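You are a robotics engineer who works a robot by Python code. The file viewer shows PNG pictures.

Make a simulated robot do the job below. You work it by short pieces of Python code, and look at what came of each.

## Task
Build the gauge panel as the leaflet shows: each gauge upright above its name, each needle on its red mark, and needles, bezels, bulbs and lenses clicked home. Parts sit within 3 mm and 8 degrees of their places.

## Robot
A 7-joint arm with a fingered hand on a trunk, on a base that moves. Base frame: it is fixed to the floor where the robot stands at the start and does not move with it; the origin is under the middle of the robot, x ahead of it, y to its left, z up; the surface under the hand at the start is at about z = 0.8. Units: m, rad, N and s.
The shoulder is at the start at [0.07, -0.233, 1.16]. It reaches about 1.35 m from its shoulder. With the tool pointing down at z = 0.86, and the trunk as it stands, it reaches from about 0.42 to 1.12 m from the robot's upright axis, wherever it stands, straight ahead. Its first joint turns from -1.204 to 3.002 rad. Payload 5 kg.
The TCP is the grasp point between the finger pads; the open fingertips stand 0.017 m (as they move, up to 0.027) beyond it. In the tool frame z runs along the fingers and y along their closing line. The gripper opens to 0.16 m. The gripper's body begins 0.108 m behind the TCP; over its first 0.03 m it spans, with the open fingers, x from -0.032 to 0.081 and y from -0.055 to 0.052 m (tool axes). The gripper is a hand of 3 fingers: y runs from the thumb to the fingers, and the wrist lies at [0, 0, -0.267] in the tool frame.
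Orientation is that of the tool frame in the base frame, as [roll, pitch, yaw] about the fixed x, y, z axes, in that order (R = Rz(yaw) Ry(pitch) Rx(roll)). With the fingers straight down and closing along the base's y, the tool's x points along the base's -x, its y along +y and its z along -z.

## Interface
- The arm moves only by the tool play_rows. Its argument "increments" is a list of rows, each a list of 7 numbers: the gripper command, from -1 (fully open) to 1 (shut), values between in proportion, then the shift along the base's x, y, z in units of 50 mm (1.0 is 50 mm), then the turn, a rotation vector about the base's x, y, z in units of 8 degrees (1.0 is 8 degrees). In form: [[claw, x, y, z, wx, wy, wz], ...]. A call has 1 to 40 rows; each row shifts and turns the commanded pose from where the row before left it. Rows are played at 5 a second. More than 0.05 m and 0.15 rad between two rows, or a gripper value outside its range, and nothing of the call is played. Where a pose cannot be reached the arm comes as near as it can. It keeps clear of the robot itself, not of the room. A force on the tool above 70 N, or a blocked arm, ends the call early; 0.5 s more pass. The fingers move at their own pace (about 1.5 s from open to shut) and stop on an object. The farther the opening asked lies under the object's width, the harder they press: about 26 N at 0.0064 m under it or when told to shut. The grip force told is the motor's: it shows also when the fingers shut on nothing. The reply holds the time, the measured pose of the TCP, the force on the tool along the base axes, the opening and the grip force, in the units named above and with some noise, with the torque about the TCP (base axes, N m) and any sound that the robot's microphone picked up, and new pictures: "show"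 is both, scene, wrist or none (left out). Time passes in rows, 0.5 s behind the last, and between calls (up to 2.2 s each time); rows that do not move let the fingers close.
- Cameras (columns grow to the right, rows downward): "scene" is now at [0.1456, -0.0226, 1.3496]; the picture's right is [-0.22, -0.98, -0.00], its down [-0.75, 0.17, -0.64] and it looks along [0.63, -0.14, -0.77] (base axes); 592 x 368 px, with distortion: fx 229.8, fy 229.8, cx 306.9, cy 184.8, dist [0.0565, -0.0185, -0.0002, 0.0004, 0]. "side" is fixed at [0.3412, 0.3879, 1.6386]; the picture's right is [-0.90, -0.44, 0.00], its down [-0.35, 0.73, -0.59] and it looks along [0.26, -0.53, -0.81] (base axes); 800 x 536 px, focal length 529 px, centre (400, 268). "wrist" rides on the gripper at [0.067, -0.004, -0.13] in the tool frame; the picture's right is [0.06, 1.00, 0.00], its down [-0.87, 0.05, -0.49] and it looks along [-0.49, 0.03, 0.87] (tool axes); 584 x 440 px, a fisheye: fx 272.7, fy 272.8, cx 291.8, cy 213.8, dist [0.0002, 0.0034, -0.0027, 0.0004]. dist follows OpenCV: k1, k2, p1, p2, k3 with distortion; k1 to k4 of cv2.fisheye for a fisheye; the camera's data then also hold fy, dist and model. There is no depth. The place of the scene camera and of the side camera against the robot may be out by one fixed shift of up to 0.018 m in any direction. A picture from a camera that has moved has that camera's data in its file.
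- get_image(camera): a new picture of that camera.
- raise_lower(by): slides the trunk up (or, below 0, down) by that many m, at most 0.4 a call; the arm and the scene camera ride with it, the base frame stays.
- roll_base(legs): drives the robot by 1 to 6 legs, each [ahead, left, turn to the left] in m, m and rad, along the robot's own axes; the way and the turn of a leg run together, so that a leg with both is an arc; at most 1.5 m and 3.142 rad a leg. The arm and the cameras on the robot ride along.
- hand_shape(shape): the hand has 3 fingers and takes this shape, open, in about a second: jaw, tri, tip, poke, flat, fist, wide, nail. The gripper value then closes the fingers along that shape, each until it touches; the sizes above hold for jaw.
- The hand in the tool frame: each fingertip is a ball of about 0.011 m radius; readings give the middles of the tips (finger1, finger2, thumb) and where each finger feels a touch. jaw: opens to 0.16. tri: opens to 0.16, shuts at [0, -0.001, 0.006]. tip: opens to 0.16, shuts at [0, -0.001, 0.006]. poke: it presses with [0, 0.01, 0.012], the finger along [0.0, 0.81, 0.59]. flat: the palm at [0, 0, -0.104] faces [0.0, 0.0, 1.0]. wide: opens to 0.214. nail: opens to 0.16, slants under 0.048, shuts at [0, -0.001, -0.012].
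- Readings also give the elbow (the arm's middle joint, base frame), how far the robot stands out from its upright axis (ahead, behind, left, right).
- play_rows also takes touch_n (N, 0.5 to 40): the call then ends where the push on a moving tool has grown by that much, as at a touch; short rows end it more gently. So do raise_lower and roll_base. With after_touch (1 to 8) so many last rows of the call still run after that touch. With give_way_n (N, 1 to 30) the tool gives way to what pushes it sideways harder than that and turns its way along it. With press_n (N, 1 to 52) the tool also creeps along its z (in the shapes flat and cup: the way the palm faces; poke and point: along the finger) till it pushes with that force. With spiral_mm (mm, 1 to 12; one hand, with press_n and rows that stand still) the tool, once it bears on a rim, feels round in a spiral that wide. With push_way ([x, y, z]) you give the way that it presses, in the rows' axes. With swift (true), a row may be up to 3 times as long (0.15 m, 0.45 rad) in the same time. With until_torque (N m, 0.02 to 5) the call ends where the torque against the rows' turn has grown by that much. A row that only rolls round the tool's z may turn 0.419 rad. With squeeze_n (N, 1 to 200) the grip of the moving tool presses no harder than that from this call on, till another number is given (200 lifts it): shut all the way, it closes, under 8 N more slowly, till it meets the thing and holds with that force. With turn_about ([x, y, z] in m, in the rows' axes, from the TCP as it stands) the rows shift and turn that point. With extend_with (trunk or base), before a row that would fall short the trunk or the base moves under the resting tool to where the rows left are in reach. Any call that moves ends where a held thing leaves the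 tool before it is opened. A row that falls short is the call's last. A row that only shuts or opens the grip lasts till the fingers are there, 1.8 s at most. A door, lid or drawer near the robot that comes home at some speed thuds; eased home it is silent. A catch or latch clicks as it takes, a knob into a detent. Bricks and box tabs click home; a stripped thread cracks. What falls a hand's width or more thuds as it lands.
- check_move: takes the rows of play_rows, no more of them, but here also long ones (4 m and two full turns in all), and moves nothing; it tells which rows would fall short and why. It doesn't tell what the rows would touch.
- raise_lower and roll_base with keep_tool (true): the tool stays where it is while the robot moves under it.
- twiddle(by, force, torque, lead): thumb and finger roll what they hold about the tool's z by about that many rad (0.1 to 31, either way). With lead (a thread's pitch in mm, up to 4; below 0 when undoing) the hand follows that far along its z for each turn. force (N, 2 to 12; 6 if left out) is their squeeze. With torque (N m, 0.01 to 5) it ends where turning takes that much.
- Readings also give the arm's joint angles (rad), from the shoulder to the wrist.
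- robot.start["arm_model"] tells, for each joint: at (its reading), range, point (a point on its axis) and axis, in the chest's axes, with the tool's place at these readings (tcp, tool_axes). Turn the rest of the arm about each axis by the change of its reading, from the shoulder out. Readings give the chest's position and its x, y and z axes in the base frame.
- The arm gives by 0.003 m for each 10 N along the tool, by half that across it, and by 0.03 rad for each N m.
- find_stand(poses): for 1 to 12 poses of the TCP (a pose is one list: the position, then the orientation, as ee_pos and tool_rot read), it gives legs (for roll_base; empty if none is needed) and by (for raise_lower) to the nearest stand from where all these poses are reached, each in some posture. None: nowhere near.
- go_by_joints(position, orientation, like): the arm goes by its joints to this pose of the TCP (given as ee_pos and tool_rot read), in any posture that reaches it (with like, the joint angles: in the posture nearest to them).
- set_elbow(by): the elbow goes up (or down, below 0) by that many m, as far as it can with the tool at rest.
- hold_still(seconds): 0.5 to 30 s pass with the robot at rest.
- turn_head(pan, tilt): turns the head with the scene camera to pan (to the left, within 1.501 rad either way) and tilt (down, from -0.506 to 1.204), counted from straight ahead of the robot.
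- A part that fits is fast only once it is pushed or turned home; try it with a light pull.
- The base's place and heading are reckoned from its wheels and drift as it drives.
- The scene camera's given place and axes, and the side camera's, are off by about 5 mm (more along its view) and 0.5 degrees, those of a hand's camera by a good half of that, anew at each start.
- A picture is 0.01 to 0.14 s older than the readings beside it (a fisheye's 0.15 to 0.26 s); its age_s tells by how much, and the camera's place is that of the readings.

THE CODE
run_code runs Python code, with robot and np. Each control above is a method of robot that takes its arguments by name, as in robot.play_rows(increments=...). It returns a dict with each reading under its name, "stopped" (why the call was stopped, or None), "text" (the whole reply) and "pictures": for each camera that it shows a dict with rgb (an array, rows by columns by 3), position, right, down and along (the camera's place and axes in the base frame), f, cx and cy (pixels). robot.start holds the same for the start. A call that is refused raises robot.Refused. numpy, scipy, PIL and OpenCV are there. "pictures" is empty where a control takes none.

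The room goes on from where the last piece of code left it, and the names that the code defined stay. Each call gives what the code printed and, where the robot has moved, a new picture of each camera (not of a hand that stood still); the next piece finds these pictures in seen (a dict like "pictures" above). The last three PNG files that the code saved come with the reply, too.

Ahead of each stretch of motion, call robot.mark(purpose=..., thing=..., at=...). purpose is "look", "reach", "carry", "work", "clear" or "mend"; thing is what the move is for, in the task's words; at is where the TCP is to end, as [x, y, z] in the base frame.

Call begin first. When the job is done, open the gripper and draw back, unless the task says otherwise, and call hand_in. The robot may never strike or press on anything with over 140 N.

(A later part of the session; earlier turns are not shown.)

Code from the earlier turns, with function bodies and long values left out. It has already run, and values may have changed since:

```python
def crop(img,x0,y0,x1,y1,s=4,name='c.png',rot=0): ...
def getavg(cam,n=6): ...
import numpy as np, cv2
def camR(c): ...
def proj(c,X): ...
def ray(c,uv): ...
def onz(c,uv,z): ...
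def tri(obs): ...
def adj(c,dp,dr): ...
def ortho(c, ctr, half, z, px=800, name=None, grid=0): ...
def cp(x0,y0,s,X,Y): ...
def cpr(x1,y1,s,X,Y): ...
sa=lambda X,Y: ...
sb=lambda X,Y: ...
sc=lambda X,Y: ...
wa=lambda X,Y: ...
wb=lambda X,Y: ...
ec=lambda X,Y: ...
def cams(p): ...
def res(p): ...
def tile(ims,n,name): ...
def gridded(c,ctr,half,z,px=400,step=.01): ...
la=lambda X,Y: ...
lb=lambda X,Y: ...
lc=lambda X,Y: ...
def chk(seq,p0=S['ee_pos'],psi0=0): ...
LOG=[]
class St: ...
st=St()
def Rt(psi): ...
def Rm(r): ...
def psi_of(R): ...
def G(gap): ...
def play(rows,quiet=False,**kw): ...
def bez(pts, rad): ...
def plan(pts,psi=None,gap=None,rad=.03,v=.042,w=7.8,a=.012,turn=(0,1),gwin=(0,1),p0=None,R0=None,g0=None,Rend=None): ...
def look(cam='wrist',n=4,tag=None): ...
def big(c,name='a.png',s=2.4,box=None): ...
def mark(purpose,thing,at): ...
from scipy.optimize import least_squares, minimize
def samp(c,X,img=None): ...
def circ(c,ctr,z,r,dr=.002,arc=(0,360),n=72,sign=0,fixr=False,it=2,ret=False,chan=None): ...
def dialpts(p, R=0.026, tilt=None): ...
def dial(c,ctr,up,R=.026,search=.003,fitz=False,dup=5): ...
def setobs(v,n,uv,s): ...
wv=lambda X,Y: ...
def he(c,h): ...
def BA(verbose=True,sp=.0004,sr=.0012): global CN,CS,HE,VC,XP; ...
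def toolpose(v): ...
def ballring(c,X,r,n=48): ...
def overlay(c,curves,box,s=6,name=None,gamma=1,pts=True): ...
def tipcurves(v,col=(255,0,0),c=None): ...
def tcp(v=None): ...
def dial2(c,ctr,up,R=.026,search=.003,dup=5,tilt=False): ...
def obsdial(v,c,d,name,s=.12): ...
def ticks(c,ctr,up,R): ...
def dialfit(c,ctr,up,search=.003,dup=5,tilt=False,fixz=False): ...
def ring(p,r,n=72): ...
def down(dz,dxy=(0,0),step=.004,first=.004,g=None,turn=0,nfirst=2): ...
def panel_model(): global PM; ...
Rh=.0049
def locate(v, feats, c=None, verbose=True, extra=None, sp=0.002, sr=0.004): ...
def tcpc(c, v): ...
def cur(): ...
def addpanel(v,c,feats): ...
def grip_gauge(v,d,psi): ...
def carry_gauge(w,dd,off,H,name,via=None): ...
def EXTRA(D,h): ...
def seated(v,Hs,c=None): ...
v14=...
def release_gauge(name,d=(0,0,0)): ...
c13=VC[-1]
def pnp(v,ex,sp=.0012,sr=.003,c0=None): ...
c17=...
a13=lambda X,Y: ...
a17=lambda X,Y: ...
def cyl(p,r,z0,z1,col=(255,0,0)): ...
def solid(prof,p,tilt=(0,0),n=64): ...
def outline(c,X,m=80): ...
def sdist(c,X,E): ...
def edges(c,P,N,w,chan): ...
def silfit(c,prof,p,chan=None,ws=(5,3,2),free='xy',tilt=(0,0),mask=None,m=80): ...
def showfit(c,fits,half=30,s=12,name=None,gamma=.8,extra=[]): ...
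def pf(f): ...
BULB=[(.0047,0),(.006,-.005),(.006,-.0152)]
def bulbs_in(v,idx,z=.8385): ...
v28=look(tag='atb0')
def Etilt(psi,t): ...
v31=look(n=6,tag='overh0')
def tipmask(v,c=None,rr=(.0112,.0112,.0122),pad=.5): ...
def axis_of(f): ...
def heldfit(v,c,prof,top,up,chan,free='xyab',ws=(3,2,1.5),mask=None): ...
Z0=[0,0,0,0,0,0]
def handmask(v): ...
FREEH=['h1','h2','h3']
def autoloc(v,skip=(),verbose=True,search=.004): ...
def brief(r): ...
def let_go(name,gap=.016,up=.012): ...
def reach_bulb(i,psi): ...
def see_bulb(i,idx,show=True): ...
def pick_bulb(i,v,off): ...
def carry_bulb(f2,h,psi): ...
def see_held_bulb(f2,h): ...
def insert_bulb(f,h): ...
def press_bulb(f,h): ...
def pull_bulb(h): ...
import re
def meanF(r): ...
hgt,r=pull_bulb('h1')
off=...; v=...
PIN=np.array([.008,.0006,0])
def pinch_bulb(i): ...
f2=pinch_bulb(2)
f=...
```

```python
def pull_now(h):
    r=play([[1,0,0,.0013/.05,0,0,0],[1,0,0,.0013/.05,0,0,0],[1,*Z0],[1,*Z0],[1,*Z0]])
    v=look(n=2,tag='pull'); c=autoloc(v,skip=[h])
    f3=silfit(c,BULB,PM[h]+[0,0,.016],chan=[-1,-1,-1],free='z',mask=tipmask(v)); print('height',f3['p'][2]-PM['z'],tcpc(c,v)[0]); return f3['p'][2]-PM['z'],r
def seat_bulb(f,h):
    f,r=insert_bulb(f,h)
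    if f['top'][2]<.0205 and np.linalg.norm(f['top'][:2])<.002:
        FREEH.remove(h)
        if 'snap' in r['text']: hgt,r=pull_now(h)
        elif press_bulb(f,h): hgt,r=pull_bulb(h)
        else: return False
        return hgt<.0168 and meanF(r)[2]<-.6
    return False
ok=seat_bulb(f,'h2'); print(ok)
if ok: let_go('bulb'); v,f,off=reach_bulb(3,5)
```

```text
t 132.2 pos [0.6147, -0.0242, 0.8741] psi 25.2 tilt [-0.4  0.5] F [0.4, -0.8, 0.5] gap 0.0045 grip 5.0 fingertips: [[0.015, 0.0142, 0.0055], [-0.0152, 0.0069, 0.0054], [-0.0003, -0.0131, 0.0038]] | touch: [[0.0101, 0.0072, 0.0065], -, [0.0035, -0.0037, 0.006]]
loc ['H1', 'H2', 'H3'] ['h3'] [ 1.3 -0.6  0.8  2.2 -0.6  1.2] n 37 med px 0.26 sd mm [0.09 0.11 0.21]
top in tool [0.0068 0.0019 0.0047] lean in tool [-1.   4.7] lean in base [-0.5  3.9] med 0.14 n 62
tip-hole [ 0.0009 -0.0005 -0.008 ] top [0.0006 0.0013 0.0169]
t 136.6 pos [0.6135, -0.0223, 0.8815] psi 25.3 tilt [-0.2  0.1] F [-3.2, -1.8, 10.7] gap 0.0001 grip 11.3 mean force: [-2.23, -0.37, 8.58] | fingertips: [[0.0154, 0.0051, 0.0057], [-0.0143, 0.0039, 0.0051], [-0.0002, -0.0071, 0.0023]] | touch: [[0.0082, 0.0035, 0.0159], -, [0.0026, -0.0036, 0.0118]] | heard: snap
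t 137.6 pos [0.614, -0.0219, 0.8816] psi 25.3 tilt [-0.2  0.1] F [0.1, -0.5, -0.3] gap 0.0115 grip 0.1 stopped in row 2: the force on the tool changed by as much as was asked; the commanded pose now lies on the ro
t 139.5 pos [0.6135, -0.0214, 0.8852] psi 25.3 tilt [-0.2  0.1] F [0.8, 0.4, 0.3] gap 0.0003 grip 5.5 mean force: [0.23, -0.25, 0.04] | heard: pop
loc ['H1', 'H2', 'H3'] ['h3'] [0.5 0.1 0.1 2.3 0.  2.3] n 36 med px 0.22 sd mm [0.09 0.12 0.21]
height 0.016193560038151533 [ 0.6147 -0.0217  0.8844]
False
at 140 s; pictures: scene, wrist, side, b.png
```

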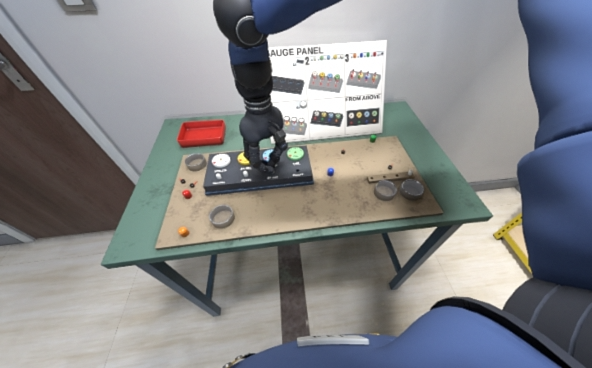

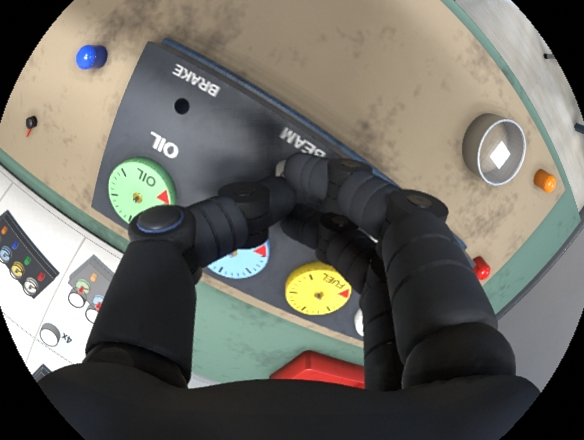

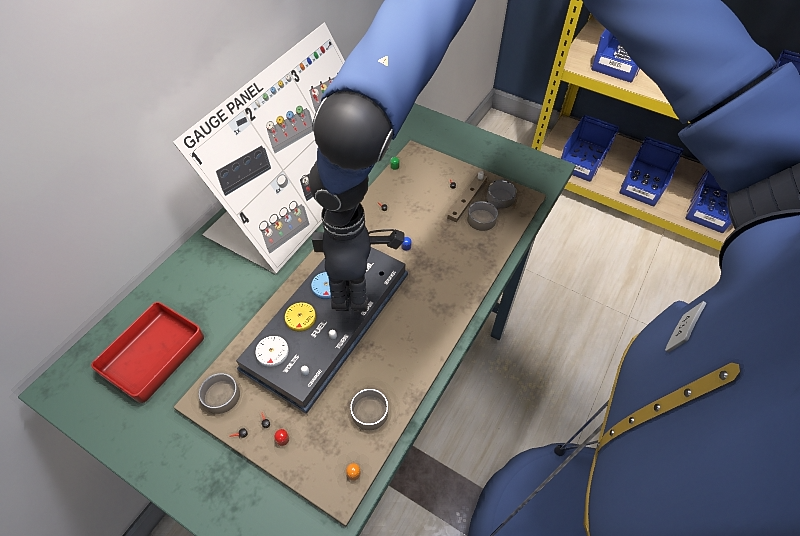

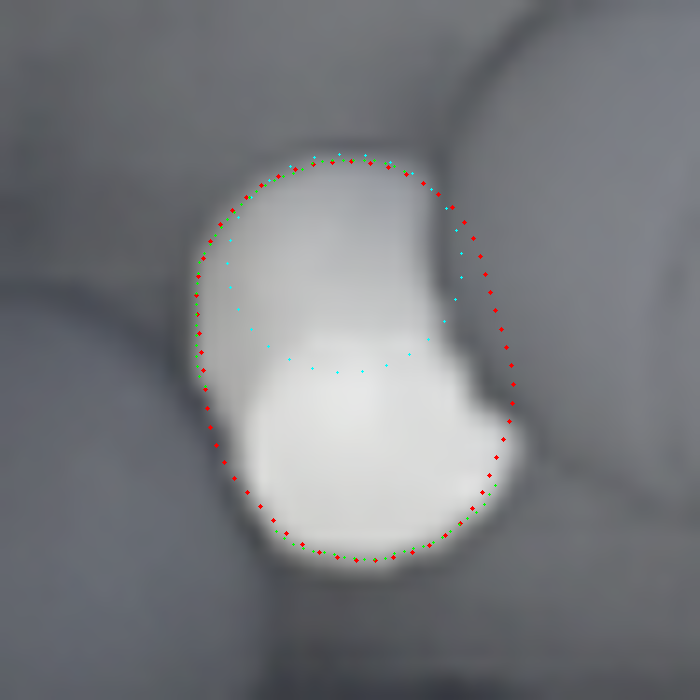

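```python
mark('mend','bulb',cur()-[0,0,.011])
r=play([[G(.014),*Z0]])
v=look(tag='afterpop'); c=autoloc(v,skip=['h2']); p_,R_=tcpc(c,v); print('hole in tool',R_.T@(PM['h2']-p_),p_)
f3=silfit(c,BULB,PM['h2']+[0,0,.016],chan=[-1,-1,-1],free='z',mask=tipmask(v)); pf(f3); print(f3['p']-PM['h2'])
f4=silfit(c,BULB,PM['h2']+[0,0,.016],chan=[-1,-1,-1],free='xyab',mask=tipmask(v)); pf(f4); print(f4['p']-PM['h2'])
showfit(c,[f3],25,14,'a.png',.5,extra=[(ring(PM['h2'],Rh,30),(0,255,255))]);
```

```text
t 140.5 pos [0.6135, -0.0214, 0.8852] psi 25.3 tilt [-0.2  0.1] F [0.1, -0.3, -0.1] gap 0.0139 grip 0.0 mean force: [0.23, -0.12, -0.15]
loc ['H1', 'H2', 'H3'] ['h3'] [ 0.5  0.1  0.1  2.2 -0.   2. ] n 34 med px 0.20 sd mm [0.09 0.12 0.21]
hole in tool [ 0.0071 -0.002   0.0323] [ 0.6147 -0.0217  0.8844]
p [ 0.609  -0.0264  0.8686] tilt [0. 0.] s 1.000 med 0.33 n 80
[0.     0.     0.0165]
p [ 0.609  -0.0255  0.8681] tilt [-2.5  0.6] s 1.000 med 0.19 n 80
[-0.      0.0009  0.016 ]
at 141 s; pictures: scene, wrist, side, a.png
```

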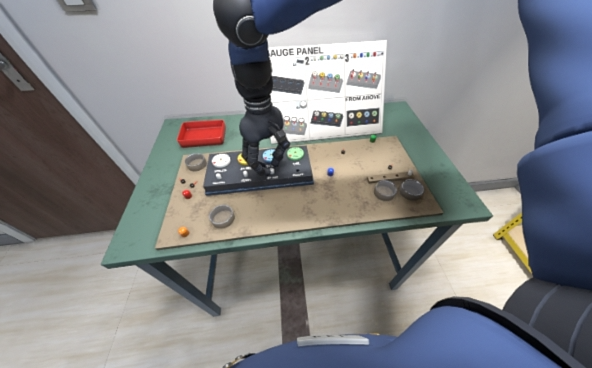

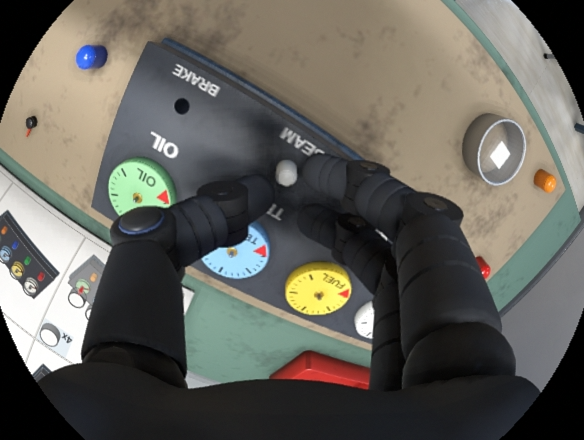

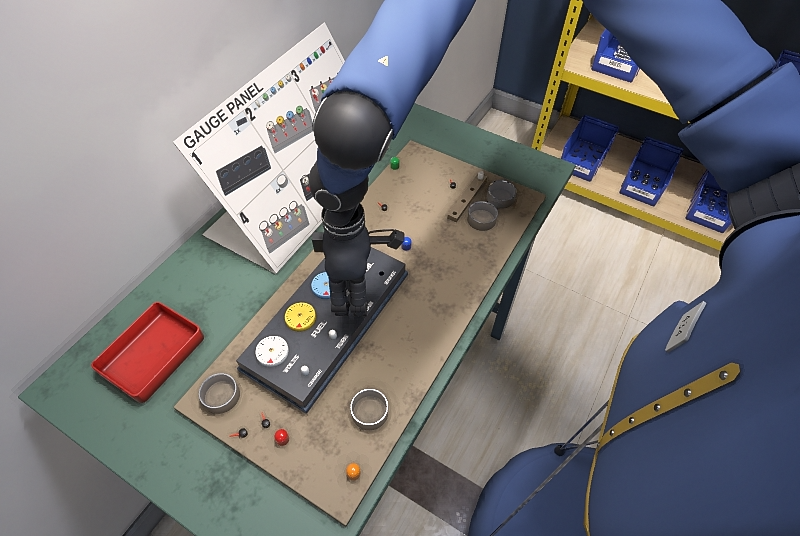

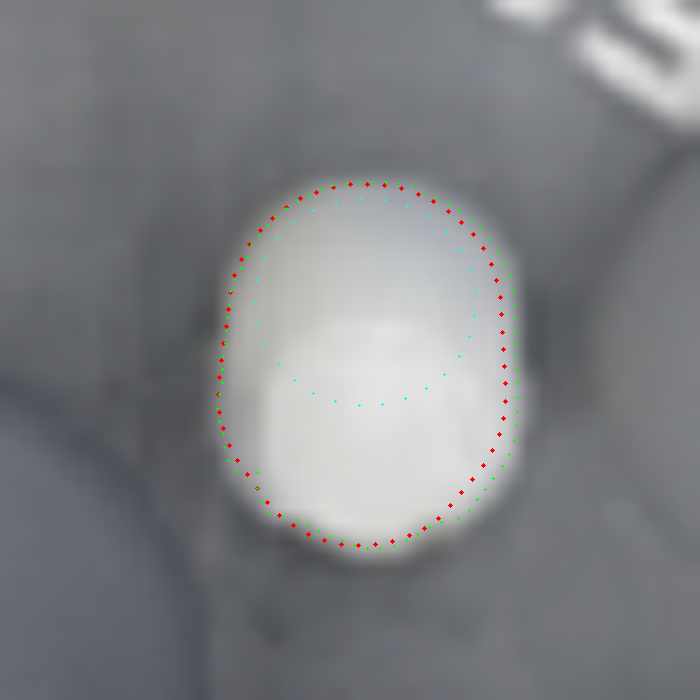

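```python
psi=psi_of(Rm(st.r)); e=Rt(psi).apply([-.0009,-.0024,0])[:2]
r=play(down(.0110,e,step=.004,first=.004),touch_n=3)
r=play([[1,*Z0],[1,*Z0],[1,*Z0]],squeeze_n=5)
if 'touch' in r['text']:
    r=play([[1,0,0,.002/.05,0,0,0],[1,0,0,.004/.05,0,0,0],[1,0,0,.005/.05,0,0,0],[1,0,0,.002/.05,0,0,0]],touch_n=2.5)
    f=see_held_bulb(dict(top_t=np.array([.008,.0005,.005]),u_t=np.array([0,0,-1.])),'h2')
```

```text
t 141.7 pos [0.6152, -0.0236, 0.8736] psi 25.3 tilt [-0.2  0.1] F [0.3, 0.1, -0.5] gap 0.014 grip 0.1 
t 143.1 pos [0.6151, -0.0235, 0.8738] psi 25.3 tilt [-0.2  0.1] F [0.1, 0.2, 0.8] gap 0.0039 grip 5.4 mean force: [-0.06, 0.26, 0.17] | fingertips: [[0.0151, 0.0134, 0.0074], [-0.0152, 0.0072, 0.0053], [-0.0002, -0.013, 0.004]] | touch: [[0.01, 0.0069, 0.0065], -, [0.006, -0.0052, 0.0065]]
t 144.3 pos [0.6152, -0.0236, 0.887] psi 25.3 tilt [-0.2  0.1] F [0.3, 0.2, 0.6] gap 0.0039 grip 4.5 fingertips: [[0.0151, 0.0134, 0.0074], [-0.0152, 0.0072, 0.0053], [-0.0002, -0.013, 0.004]] | touch: [[0.0104, 0.0066, 0.0067], -, [0.0065, -0.0048, 0.0061]]
loc ['H1', 'H2', 'H3'] ['h3'] [-0.3 -0.1 -0.7  4.1  1.   1.8] n 38 med px 0.24 sd mm [0.09 0.12 0.21]
top in tool [0.0078 0.0004 0.005 ] lean in tool [-0.4  2.9] lean in base [-0.7  2.5] med 0.1 n 58
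tip-hole [ 0.0002 -0.0009  0.0035] top [-0.0001  0.0002  0.0285]
at 144 s; pictures: scene, wrist, side, b.png
```

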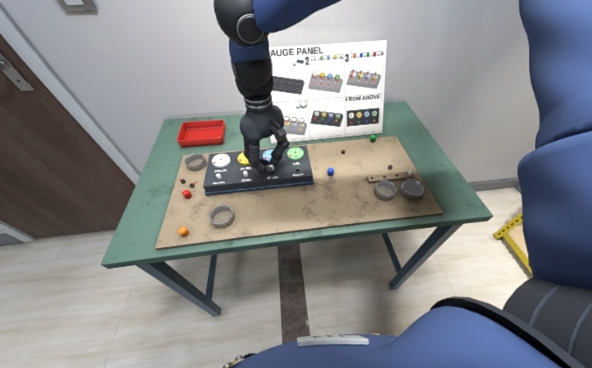

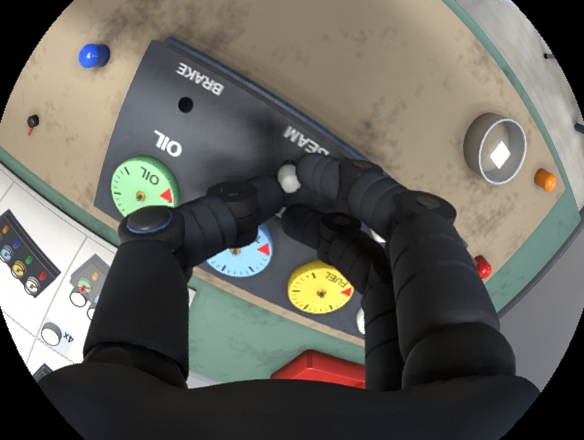

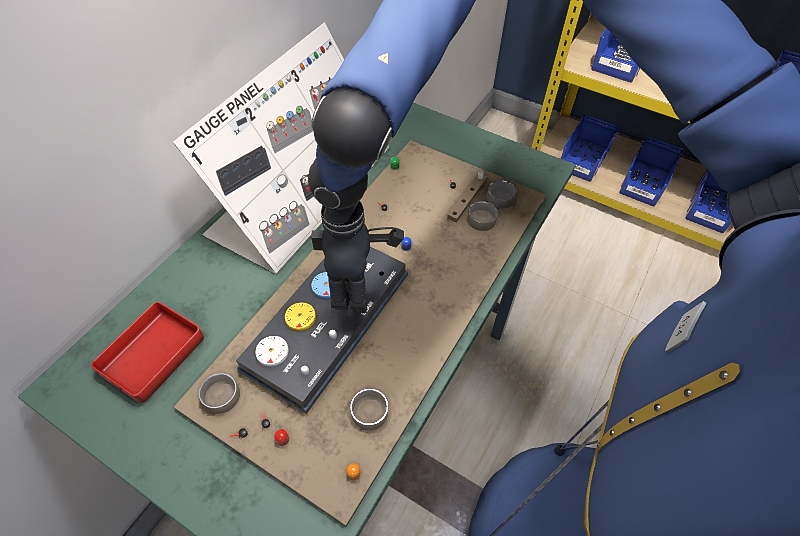

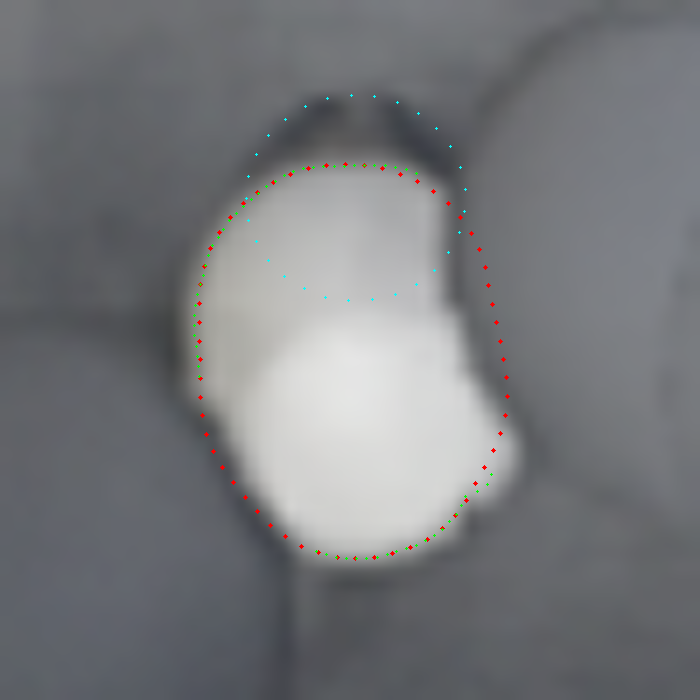

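```python
def light_pull(maxsteps=4,step=.0008,want=-.8):
    for k in range(maxsteps):
        r=play([[st.g,0,0,(step*1.5 if k==0 else step)/.05,0,0,0],[st.g,*Z0],[st.g,*Z0],[st.g,*Z0]],quiet=True); F_=meanF(r)
        snd=[l for l in r['text'].split('\n') if l.startswith('heard')]; print('pull',k,F_,r['ee_pos'][2],r['finger_force'],snd)
        if F_ is None or F_[2]<want or snd: break
    return F_ is not None and F_[2]<want and not snd
def push_bulb(f,h):
    e=-(.65*f['tip']+.35*f['top'])[:2]; mark('work','bulb',f['tcp']+[*e,-(f['top'][2]-.0155)])
    r=play(down(f['top'][2]-.019,e,step=.0025,first=.003)+down(.0065,step=.0013),touch_n=6); return r
r=push_bulb(f,'h2')
if 'snap' in r['text']: print(light_pull())
f=see_held_bulb(f,'h2')
```

```text
t 147.1 pos [0.615, -0.0243, 0.8727] psi 25.3 tilt [-0.2  0.1] F [0.2, -0.9, 0.9] gap 0.0047 grip 5.1 fingertips: [[0.015, 0.0134, 0.0051], [-0.0152, 0.0072, 0.0053], [-0.0002, -0.013, 0.004]] | touch: [[0.0096, 0.0057, 0.0066], -, [0.0037, -0.007, 0.009]] | heard: snap | stopped in row 10: the force on the tool changed by as much as was asked; the commanded pose now lies on the r
pull 0 [-0.43 -0.8  -1.1 ] 0.8731 5.0 []
True
loc ['H1', 'H2', 'H3'] ['h3'] [ 0.7  0.5 -0.3  3.1  0.9  1.3] n 40 med px 0.23 sd mm [0.09 0.12 0.21]
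top in tool [0.0083 0.0002 0.005 ] lean in tool [1.  2.4] lean in base [-1.6  1.5] med 0.12 n 58
tip-hole [ 0.0008 -0.0002 -0.0099] top [0.     0.0005 0.015 ]
at 148 s; pictures: scene, wrist, side, b.png
```

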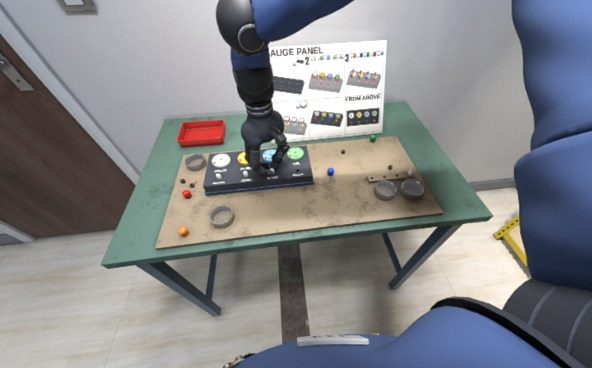

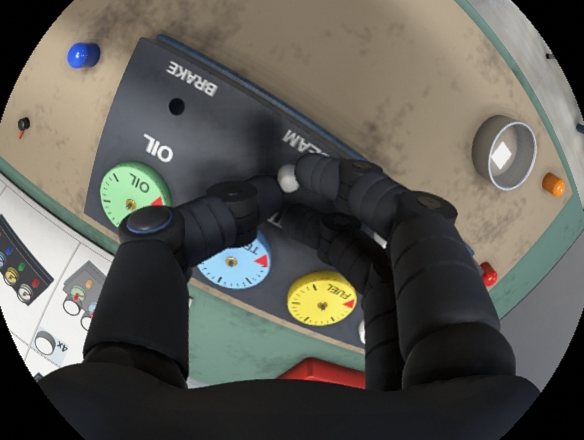

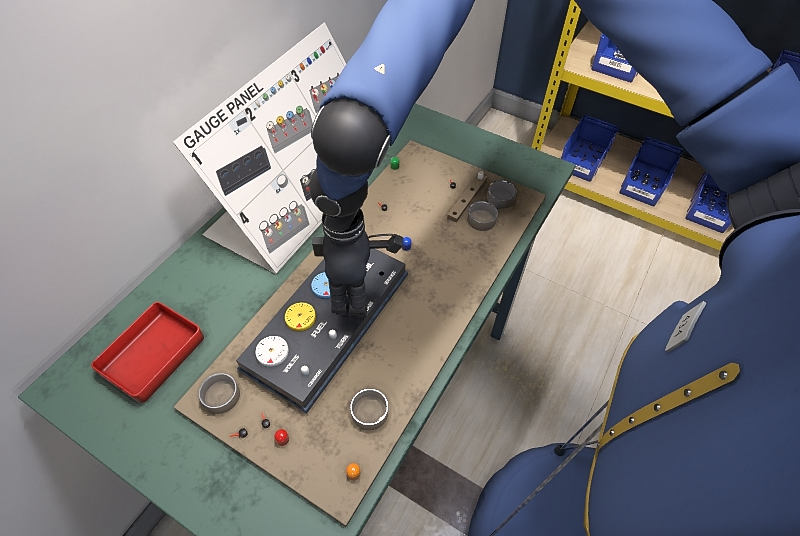

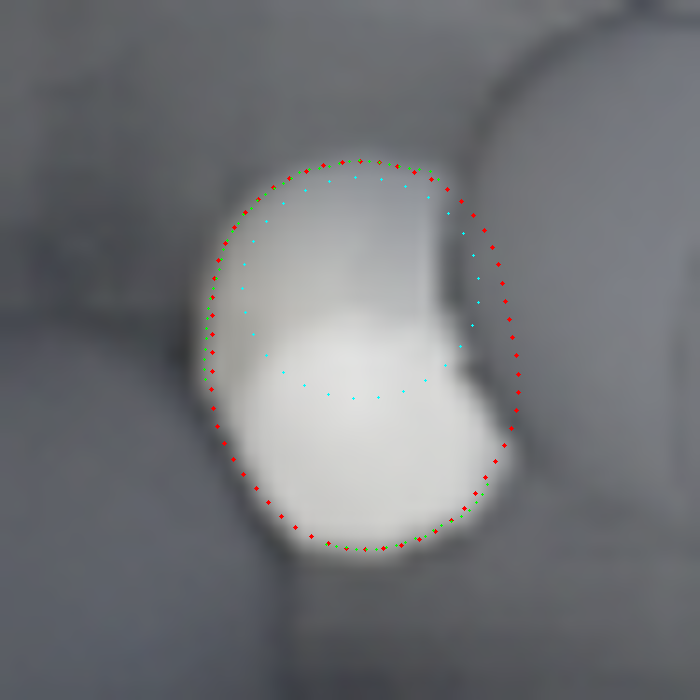

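```python
def play(rows,quiet=False,**kw):
    rows=[[float(v) for v in r] for r in rows]
    r=robot.play_rows(increments=rows,**kw); st.r=r; st.g=rows[-1][0]; LOG.append((rows,kw,{k:v for k,v in r.items() if k!='pictures'}))
    if not quiet or 'heard' in r['text'] or r['stopped']: brief(r)
    return r
print([(l[2]['time'],x) for l in LOG for x in l[2]['text'].split('\n') if x.startswith('heard')])
let_go('bulb'); v,f,off=reach_bulb(3,15)
psi=psi_of(Rm(st.r)); z=cur()[2]; off=off+np.array([-.38,0,1])*(z-.8385-off[2]); e=(Rt(psi).apply([*(off-PIN)[:2],0]))[:2]
if np.linalg.norm(e)<.004:
    r=play(down(z-.8435,e,step=.005,first=.008),touch_n=2.5)
    f2=pinch_bulb(3)
    if f2['ok'] and 'touch' in st.r['text']: f=carry_bulb(f2,'h3',15)
```

```text
[(90.7, 'heard: snap'), (110.1, 'heard: snap'), (136.6, 'heard: snap'), (139.5, 'heard: pop'), (147.1, 'heard: snap')]
t 153.3 pos [0.5422, -0.44, 0.8663] psi 15.0 tilt [-0.2  0. ] F [0.2, 0.4, -0.2] gap 0.0169 grip 0.0 
3 [-0.0007  0.0004  0.    ] 0.25 80
tcp [ 0.5422 -0.4402  0.8644] in tool [0.0075 0.0004 0.026 ]
t 154.7 pos [0.5433, -0.4402, 0.845] psi 15.0 tilt [-0.3  0. ] F [-0.7, -1.1, 0.7] gap 0.0169 grip 0.1 
3 [-0.0004  0.0001  0.    ] 0.22 80
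tcp [ 0.5451 -0.4396  0.8435] in tool [0.0103 0.0003 0.0051]
d [ 0.0021 -0.0003]
3 [-0.0008 -0.0001  0.    ] 0.25 71
tcp [ 0.5431 -0.4405  0.8443] in tool [0.0086 0.0005 0.0059]
d [ 0.0007 -0.0001]
t 156.5 pos [0.5404, -0.4396, 0.844] psi 15.0 tilt [-0.2  0. ] F [-0.5, -0.9, 0.9] gap 0.002 grip 5.1 mean force: [0.28, 0.02, 0.23] | fingertips: [[0.0154, 0.0146, 0.0072], [-0.0149, 0.0071, 0.006], [0.0006, -0.0122, 0.0046]] | touch: [[0.0089, 0.0069, 0.009], -, [0.0044, -0.0042, 0.0095]]
top in tool [0.0076 0.0011 0.0057] lean in tool [ 0.3 -1.3] lean in base [ 0.4 -1.4] med 0.1 n 55
t 160.1 pos [0.607, -0.1021, 0.8893] psi 15.0 tilt [-0.2 -0.3] F [0.7, -0.2, 0.1] gap 0.0017 grip 5.6 fingertips: [[0.015, 0.0133, 0.0072], [-0.0149, 0.0071, 0.006], [0.0007, -0.0121, 0.0041]] | touch: [[0.01, 0.0072, 0.0087], -, [0.0041, -0.0031, 0.0091]]
loc ['H2', 'H3'] [] [ 1.  -1.6 -0.5  0.7 -0.7 -2.2] n 24 med px 0.17 sd mm [0.37 0.24 0.47]
top in tool [0.0075 0.0015 0.0057] lean in tool [0.3 3.3] lean in base [-0.9  3.3] med 0.09 n 51
tip-hole [ 0.0017 -0.0017  0.005 ] top [ 0.0013 -0.0002  0.03  ]
at 160 s; pictures: scene, wrist, side, a.png, b.png
```

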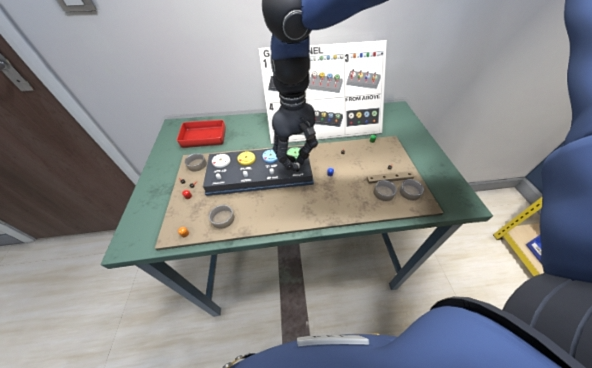

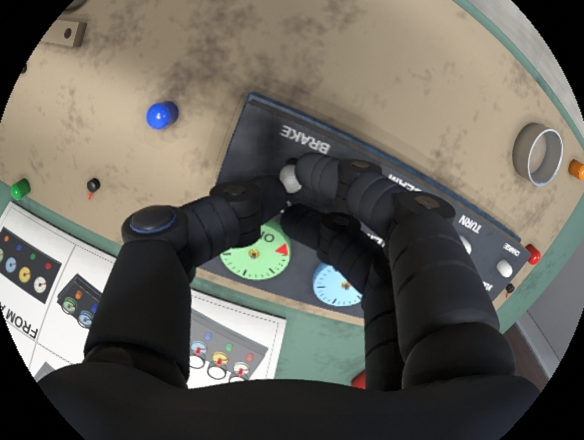

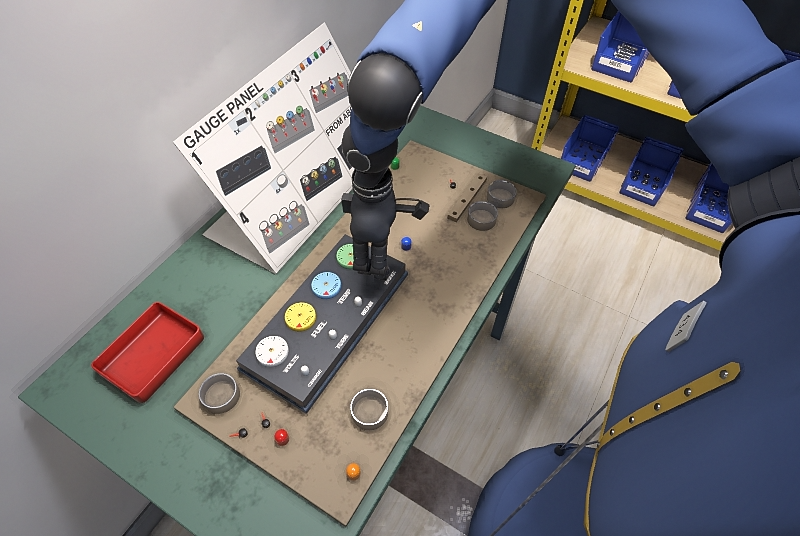

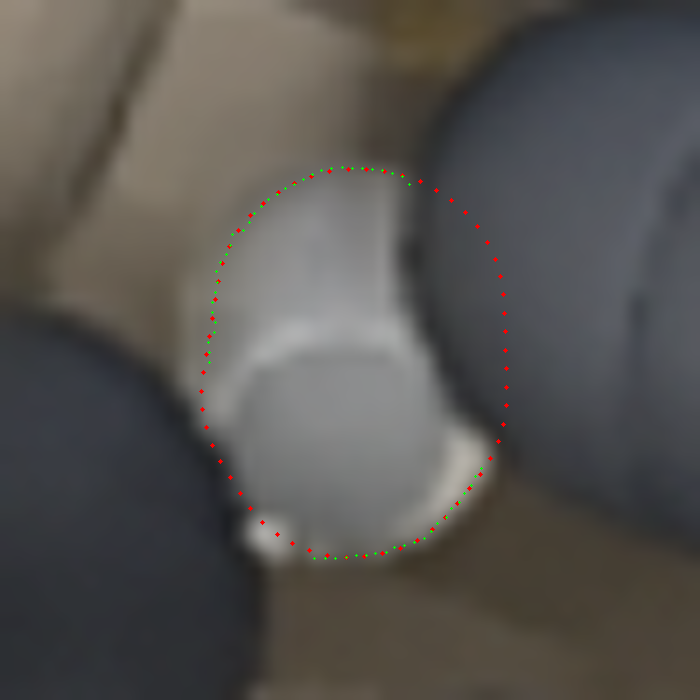

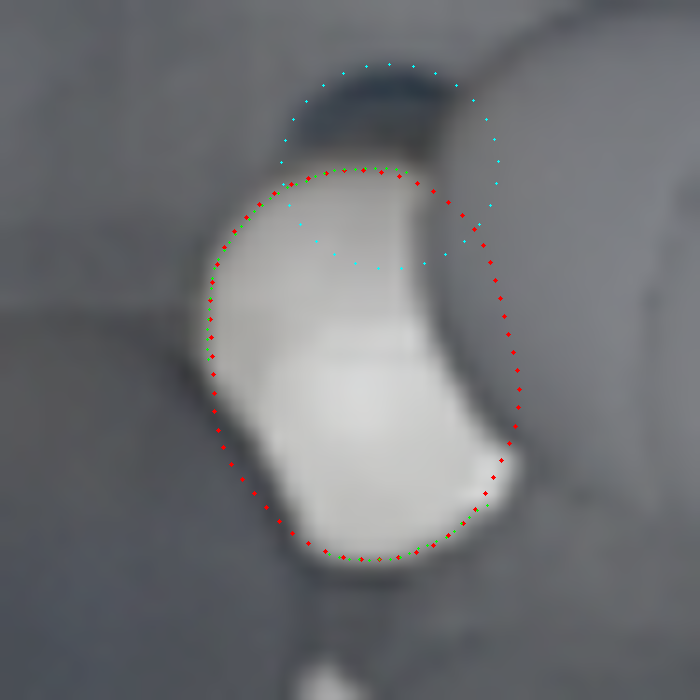

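```python
f['tip']=f['tip']-[.0004,.0001,0]; f['top']=f['top']-[.0004,.0001,0]
r=push_bulb(f,'h3')
if 'snap' in r['text']: print(light_pull())
f=see_held_bulb(f,'h3')
```

```text
t 162.9 pos [0.6072, -0.1005, 0.875] psi 15.0 tilt [-0.2 -0.3] F [-0.6, -1.3, 2.7] gap 0.0017 grip 5.4 fingertips: [[0.0148, 0.0133, 0.0061], [-0.0149, 0.0071, 0.006], [-0.0006, -0.012, 0.0047]] | touch: [[0.0102, 0.0063, 0.009], -, [0.0028, -0.0035, 0.0089]] | heard: snap | stopped in row 11: the force on the tool changed by as much as was asked; the commanded pose now lies on the r
pull 0 [-1.11 -1.   -0.01] 0.8764 4.6 []
pull 1 [-0.97 -0.74 -0.58] 0.8769 5.0 []
pull 2 [-0.51 -0.4  -0.51] 0.8771 5.2 []
pull 3 [-0.37 -0.54 -0.45] 0.878 5.2 []
False
loc ['H2', 'H3'] [] [-0.2  1.5 -1.4  2.6  0.6 -1.8] n 27 med px 0.25 sd mm [0.36 0.22 0.46]
top in tool [0.0095 0.0001 0.0057] lean in tool [2.6 0.5] lean in base [-2.3 -0.1] med 0.11 n 46
tip-hole [-0.0004  0.0001 -0.006 ] top [-0.0014  0.0001  0.019 ]
at 167 s; pictures: scene, wrist, side, b.png
```

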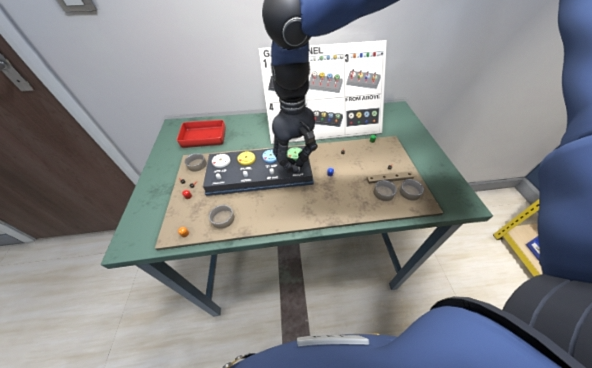

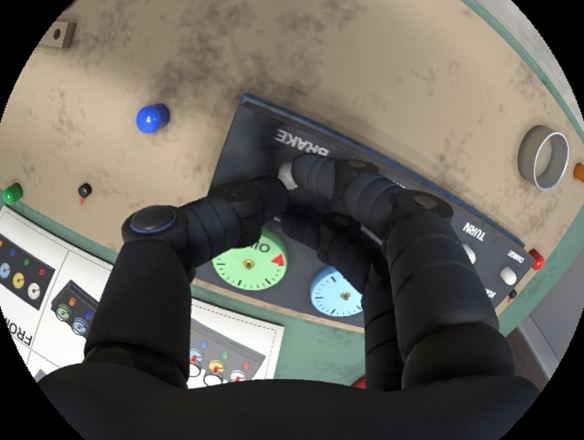

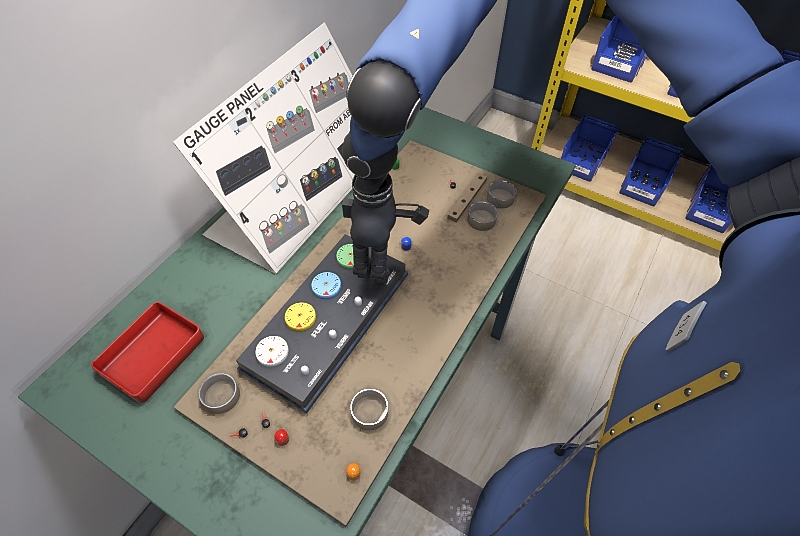

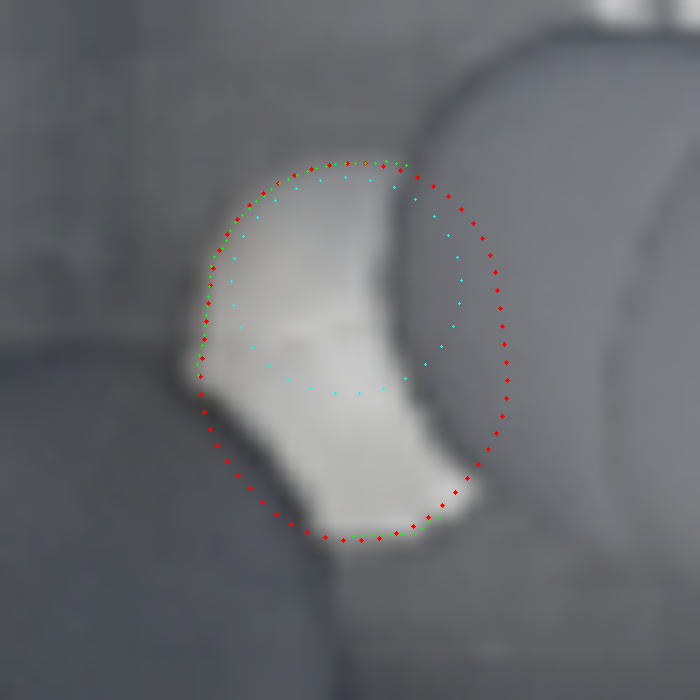

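```python
FREEH.clear()
let_go('bulb')
vb=look(tag='afterb3'); c=autoloc(vb)
f3=silfit(c,BULB,PM['h3']+[0,0,.016],chan=[-1,-1,-1],free='z',mask=tipmask(vb)); print('bulb height',f3['p'][2]-PM['z'])
ZB=.8116
def lensprof(r,h,d): return [(r,0)]+[(r*np.cos(t),h-d+d*np.sin(t)) for t in np.linspace(0,np.pi/2-.05,8)]
def hubprof(r,h,d): return [(r,0),(r,h-d),(r*.8,h-d*.3),(r*.3,h)]
def shapefit(items,mk,x0,chan):
    # items: (camera, xy); shared shape, own place
    q=np.r_[x0,np.concatenate([i[1][:2] for i in items])]
    for w in (5,3,2):
        Es=[]
        for k,(c,_,ch) in enumerate(items):
            X=solid(mk(*q[:3]),np.array([*q[3+2*k:5+2*k],ZB])); P,N=outline(c,X); E,ok,gm=edges(c,P,N,w,ch or chan); Es.append(E[ok])
        s=least_squares(lambda q:np.concatenate([sdist(it[0],solid(mk(*q[:3]),np.array([*q[3+2*k:5+2*k],ZB])),Es[k]) for k,it in enumerate(items)]+[[(q[2]-x0[2])/.002]]),q,loss='cauchy',f_scale=.35,x_scale=.001); q=s.x
    print(q[:3],q[3:].reshape(-1,2),np.median(np.abs(s.fun)))
    return q,[dict(X=solid(mk(*q[:3]),np.array([*q[3+2*k:5+2*k],ZB])),E=Es[k]) for k in range(len(items))]
c14=autoloc(v14,skip=['H0','H2','H3']); c31=autoloc(v31)
it=[(VC[2],XP['lB'],[1,0,-1]),(c,XP['lB'],[1,0,-1]),(VC[2],XP['lG'],[1,-1,.3]),(c13,XP['lG'],[1,-1,.3]),(c14,XP['lO'],[-.3,0,1]),(c31,XP['lO'],[-.3,0,1])]
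q,fs=shapefit(it,lensprof,[.010,.024,.006],None); tile([showfit(i[0],[f],22,9,None,.8)[0] for i,f in zip(it,fs)],3,'a.png')
it=[(VC[2],XP['n1'],None),(c17,XP['n1'],None),(c17,XP['n2'],None),(he(v28,HE),XP['n2'],None),(he(v28,HE),XP['n1'],None),(c,XP['n1'],None)]
q2,fs=shapefit(it,hubprof,[.006,.009,.001],[.3,1,1]); tile([showfit(i[0],[f],18,11,None,.6)[0] for i,f in zip(it,fs)],3,'b.png');
```

```text
loc ['H2', 'H3'] [] [ 0.5  0.8 -0.7  3.4 -0.5 -1. ] n 29 med px 0.24 sd mm [0.32 0.21 0.44]
bulb height 0.016996144626224452
loc ['H1'] [] [-0.1  0.1 -0.2 -0.1  0.4  1.4] n 19 med px 0.15 sd mm [0.22 0.1  0.57]
loc ['H1', 'H2', 'H0'] [] [1.3 0.3 0.4 0.2 0.2 1.5] n 37 med px 0.16 sd mm [0.18 0.15 0.29]
[0.0096 0.0232 0.0051] [[ 0.6025 -0.2081]
 [ 0.6016 -0.2059]
 [ 0.7225 -0.4023]
 [ 0.7219 -0.402 ]
 [ 0.4864  0.2188]
 [ 0.4867  0.2184]] 0.14481589394326022
[0.0061 0.0084 0.001 ] [[ 0.6865 -0.2786]
 [ 0.6863 -0.2788]
 [ 0.582  -0.402 ]
 [ 0.582  -0.4016]
 [ 0.6859 -0.2796]
 [ 0.6854 -0.2767]] 0.08676983240292202
at 169 s; pictures: scene, wrist, side, a.png, b.png
```

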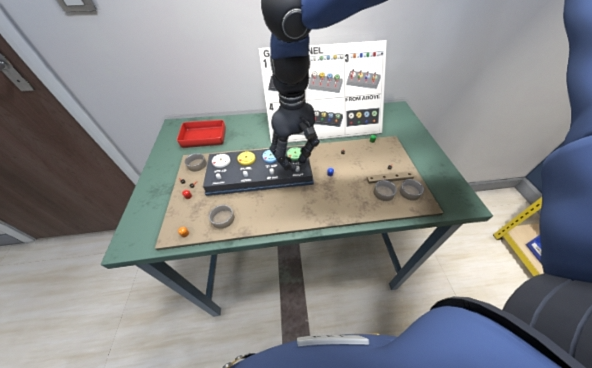

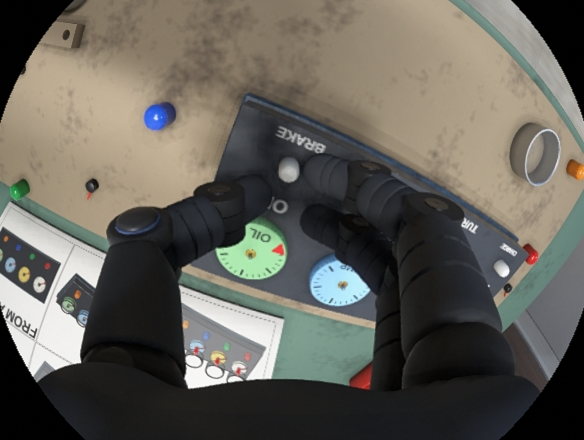

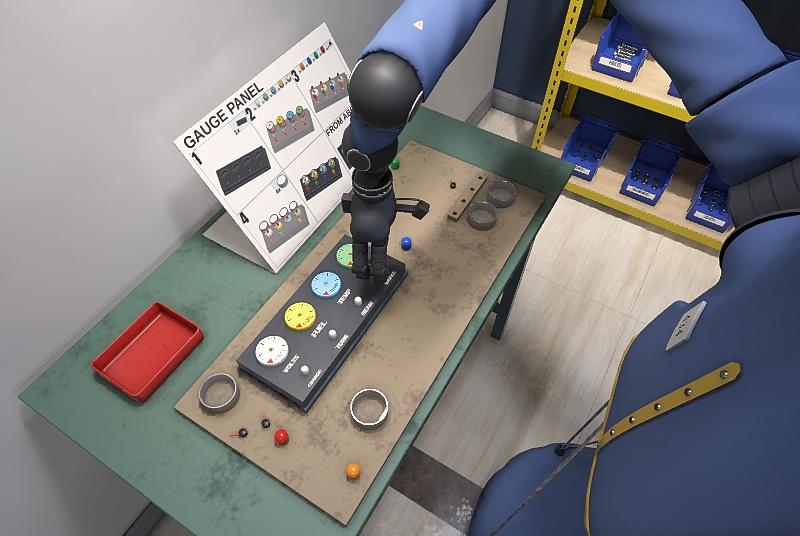

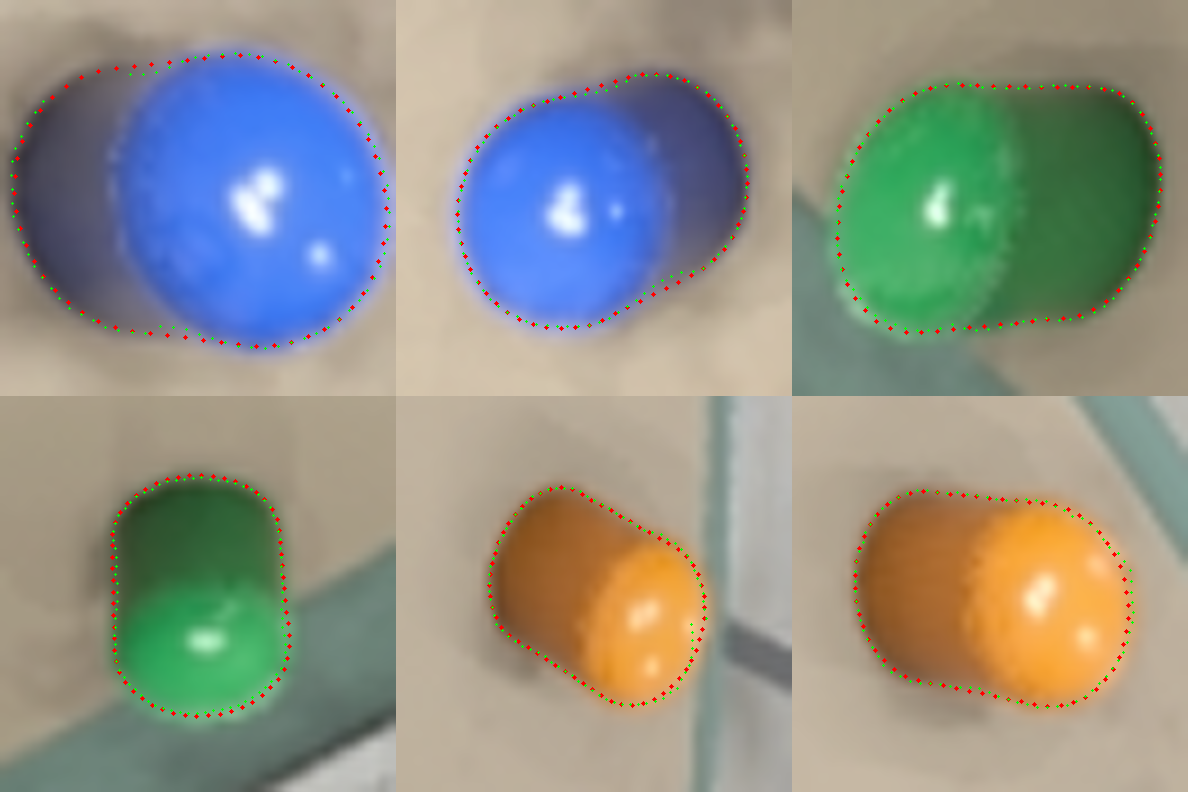

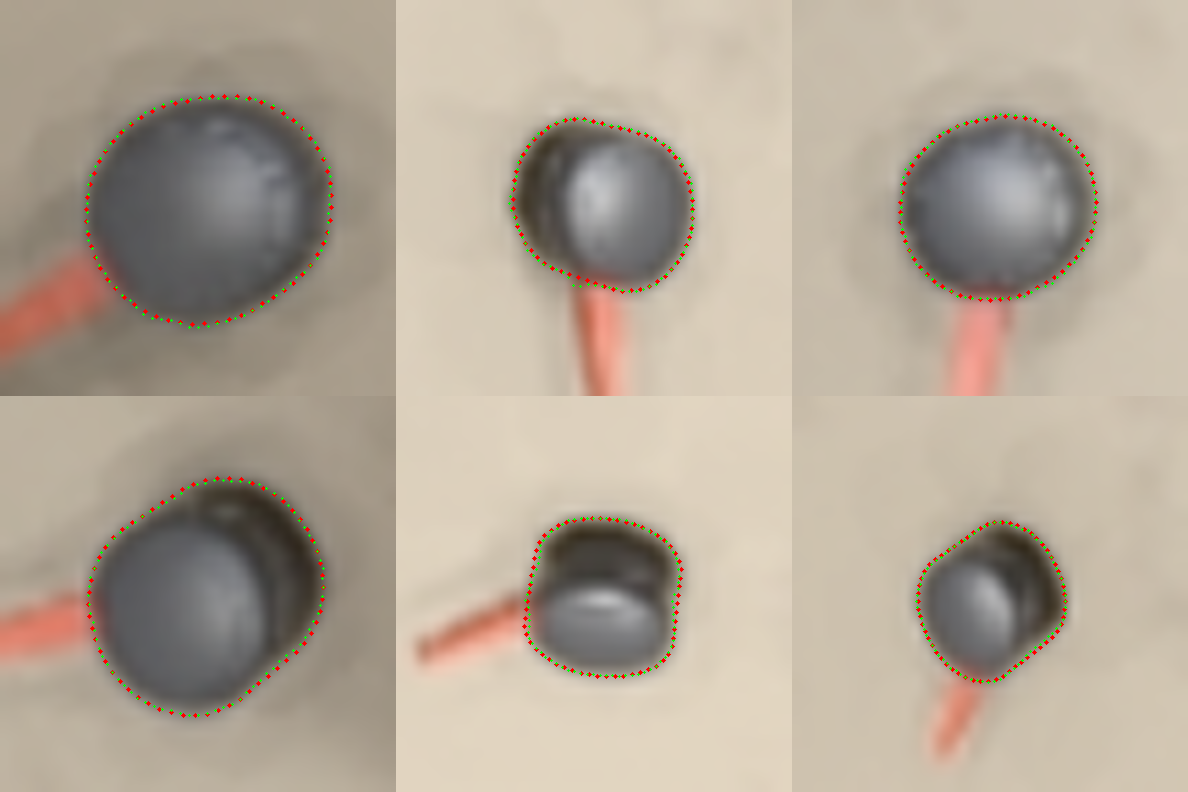

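```python
lib12='''
LENS=lensprof(.0096,.0232,.0051)
LCH={'blue':[1,0,-1],'green':[1,-1.3,.3],'orange':[-.5,0,1],'red':[-.6,1,.3]}
LCH2={'blue':[1,0,-1],'green':[1,-2,1],'orange':[-1,0,1],'red':[-1,1,0]}
LPOS={'blue':np.array([.602,-.207,ZB]),'green':np.array([.7222,-.4022,ZB]),'orange':np.array([.4866,.2186,ZB]),'red':np.array([.611,.223,ZB])}
LPIN=np.array([.0005,.0035,0]); ZLP=.8333
def see_lens(col,show=False):
    v=look(tag=col); c=he(v,HE); p_,R_=toolpose(v); z=cur()[2]
    f=silfit(c,LENS,LPOS[col]+[0,0,p_[2]-z],chan=LCH[col],ws=(7,3,2),mask=tipmask(v)); off=R_.T@(f['p']-p_)
    print(col,(f['p']-LPOS[col]).round(4),f['med'],f['n'],'in tool',off)
    if show: showfit(c,[f],40,8,'a.png',.7)
    return off
def reach_lens(col,psi,zc=.905):
    p0=cur(); tgt=LPOS[col]-Rt(psi).apply(LPIN); tgt[2]=.862; d=(tgt-p0)[:2]; d=d/np.linalg.norm(d)*.004
    rows=plan([[p0[0]+d[0],p0[1]+d[1],max(zc,p0[2]+.004)],[tgt[0]-d[0],tgt[1]-d[1],zc],tgt],psi=psi,gap=.025,rad=.02,p0=p0,turn=(.008,-.012))
    mark('reach',col+' lens',[tgt[0],tgt[1],ZLP]); play(rows)
    return see_lens(col)
def pick_lens(col,off):
    psi=psi_of(Rm(st.r)); e=Rt(psi).apply([*(off-LPIN)[:2],0])[:2]
    play(down(cur()[2]-ZLP,e,step=.005,first=.008),touch_n=2.5)
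    off=see_lens(col); d=(off-LPIN)[:2]
    if np.abs(d).max()>.0035: return None
    rows=[]
    if np.abs(d).max()>.001:
        e=Rt(psi).apply([*d,0]); rows=[[G(.019),e[0]/.05,e[1]/.05,0,0,0,0]]; off=np.array([*LPIN[:2],off[2]])
    r=play(rows+[[1,*Z0]]*3,squeeze_n=6)
    w=look(tag='heldlens'); c=he(w,HE)
    f=heldfit(w,c,LENS,off,[0,0,-1],LCH[col]); showfit(c,[f],32,11,'a.png',.7)
    f['ok']=r['finger_force']>2 and .003<r['finger_gap']<.016 and np.abs(f['u_t'][:2]).max()<.12 and r['text'].split('touch: ')[-1].split('\\n')[0].count('-,')==0
    return f
def see_held_lens(f2,col,h):
    v=look(tag='over'+h); c=autoloc(v)
    f=heldfit(v,c,LENS,f2['top_t'],f2['u_t'],LCH2[col]); f['foot']=f['p']-PM[h]; f['top']=f['p']+axis_of(f)*.018-PM[h]; print('foot-hole',f['foot'],'top',f['top'])
    showfit(c,[f],32,11,'b.png',.5,extra=[(solid(BULB,PM[h]+[0,0,.0155],n=24),(0,255,255))]); return f
def carry_lens(f2,col,h,psi):
    tgt=PM[h]+[0,0,.0205]-Rt(psi).apply(f2['top_t']); p0=cur(); d=(tgt-p0)[:2]; d=d/np.linalg.norm(d)*.003; zc=.915
    rows=plan([[p0[0],p0[1],zc],[tgt[0]-d[0],tgt[1]-d[1],zc],tgt],psi=psi,rad=.016,p0=p0,turn=(.03,-.008))
    mark('carry',col+' lens',tgt-[0,0,.0205]); play(rows)
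    return see_held_lens(f2,col,h)
'''
open('lib12.py','w').write(lib12); exec(lib12)
off=reach_lens('blue',80)
f2=pick_lens('blue',off) if np.linalg.norm((off-LPIN)[:2])<.004 else None
print(f2 and f2['ok'])
```

```text
t 171.9 pos [0.6048, -0.207, 0.8623] psi 79.8 tilt [-0.2  0.1] F [0.1, 0.0, 0.3] gap 0.0243 grip 0.1 
blue [ 0.0013 -0.0012  0.0001] 0.16 80 in tool [0.001  0.0024 0.0508]
t 173.8 pos [0.6071, -0.2087, 0.8326] psi 79.8 tilt [-0.2  0.1] F [-0.1, -1.0, -0.3] gap 0.0243 grip 0.0 
blue [-0.0002 -0.0017  0.    ] 0.34 72 in tool [0.0016 0.0044 0.0211]
t 175.5 pos [0.6057, -0.2085, 0.8319] psi 79.7 tilt [-0.2  0.1] F [0.4, -0.4, -0.7] gap 0.0113 grip 5.7 mean force: [-0.13, -0.03, 0.38] | fingertips: [[0.0141, 0.0137, 0.0054], [-0.0157, 0.0148, 0.0063], [0.0, -0.0167, 0.0029]] | touch: [[0.0076, 0.0099, 0.0061], [-0.008, 0.0098, 0.0042], [0.0002, -0.0069, 0.0042]]
top in tool [-0.0001  0.0017  0.021 ] lean in tool [0.6 3.6] lean in base [-3.3  0. ] med 0.13 n 41
True
at 176 s; pictures: scene, wrist, side, a.png
```

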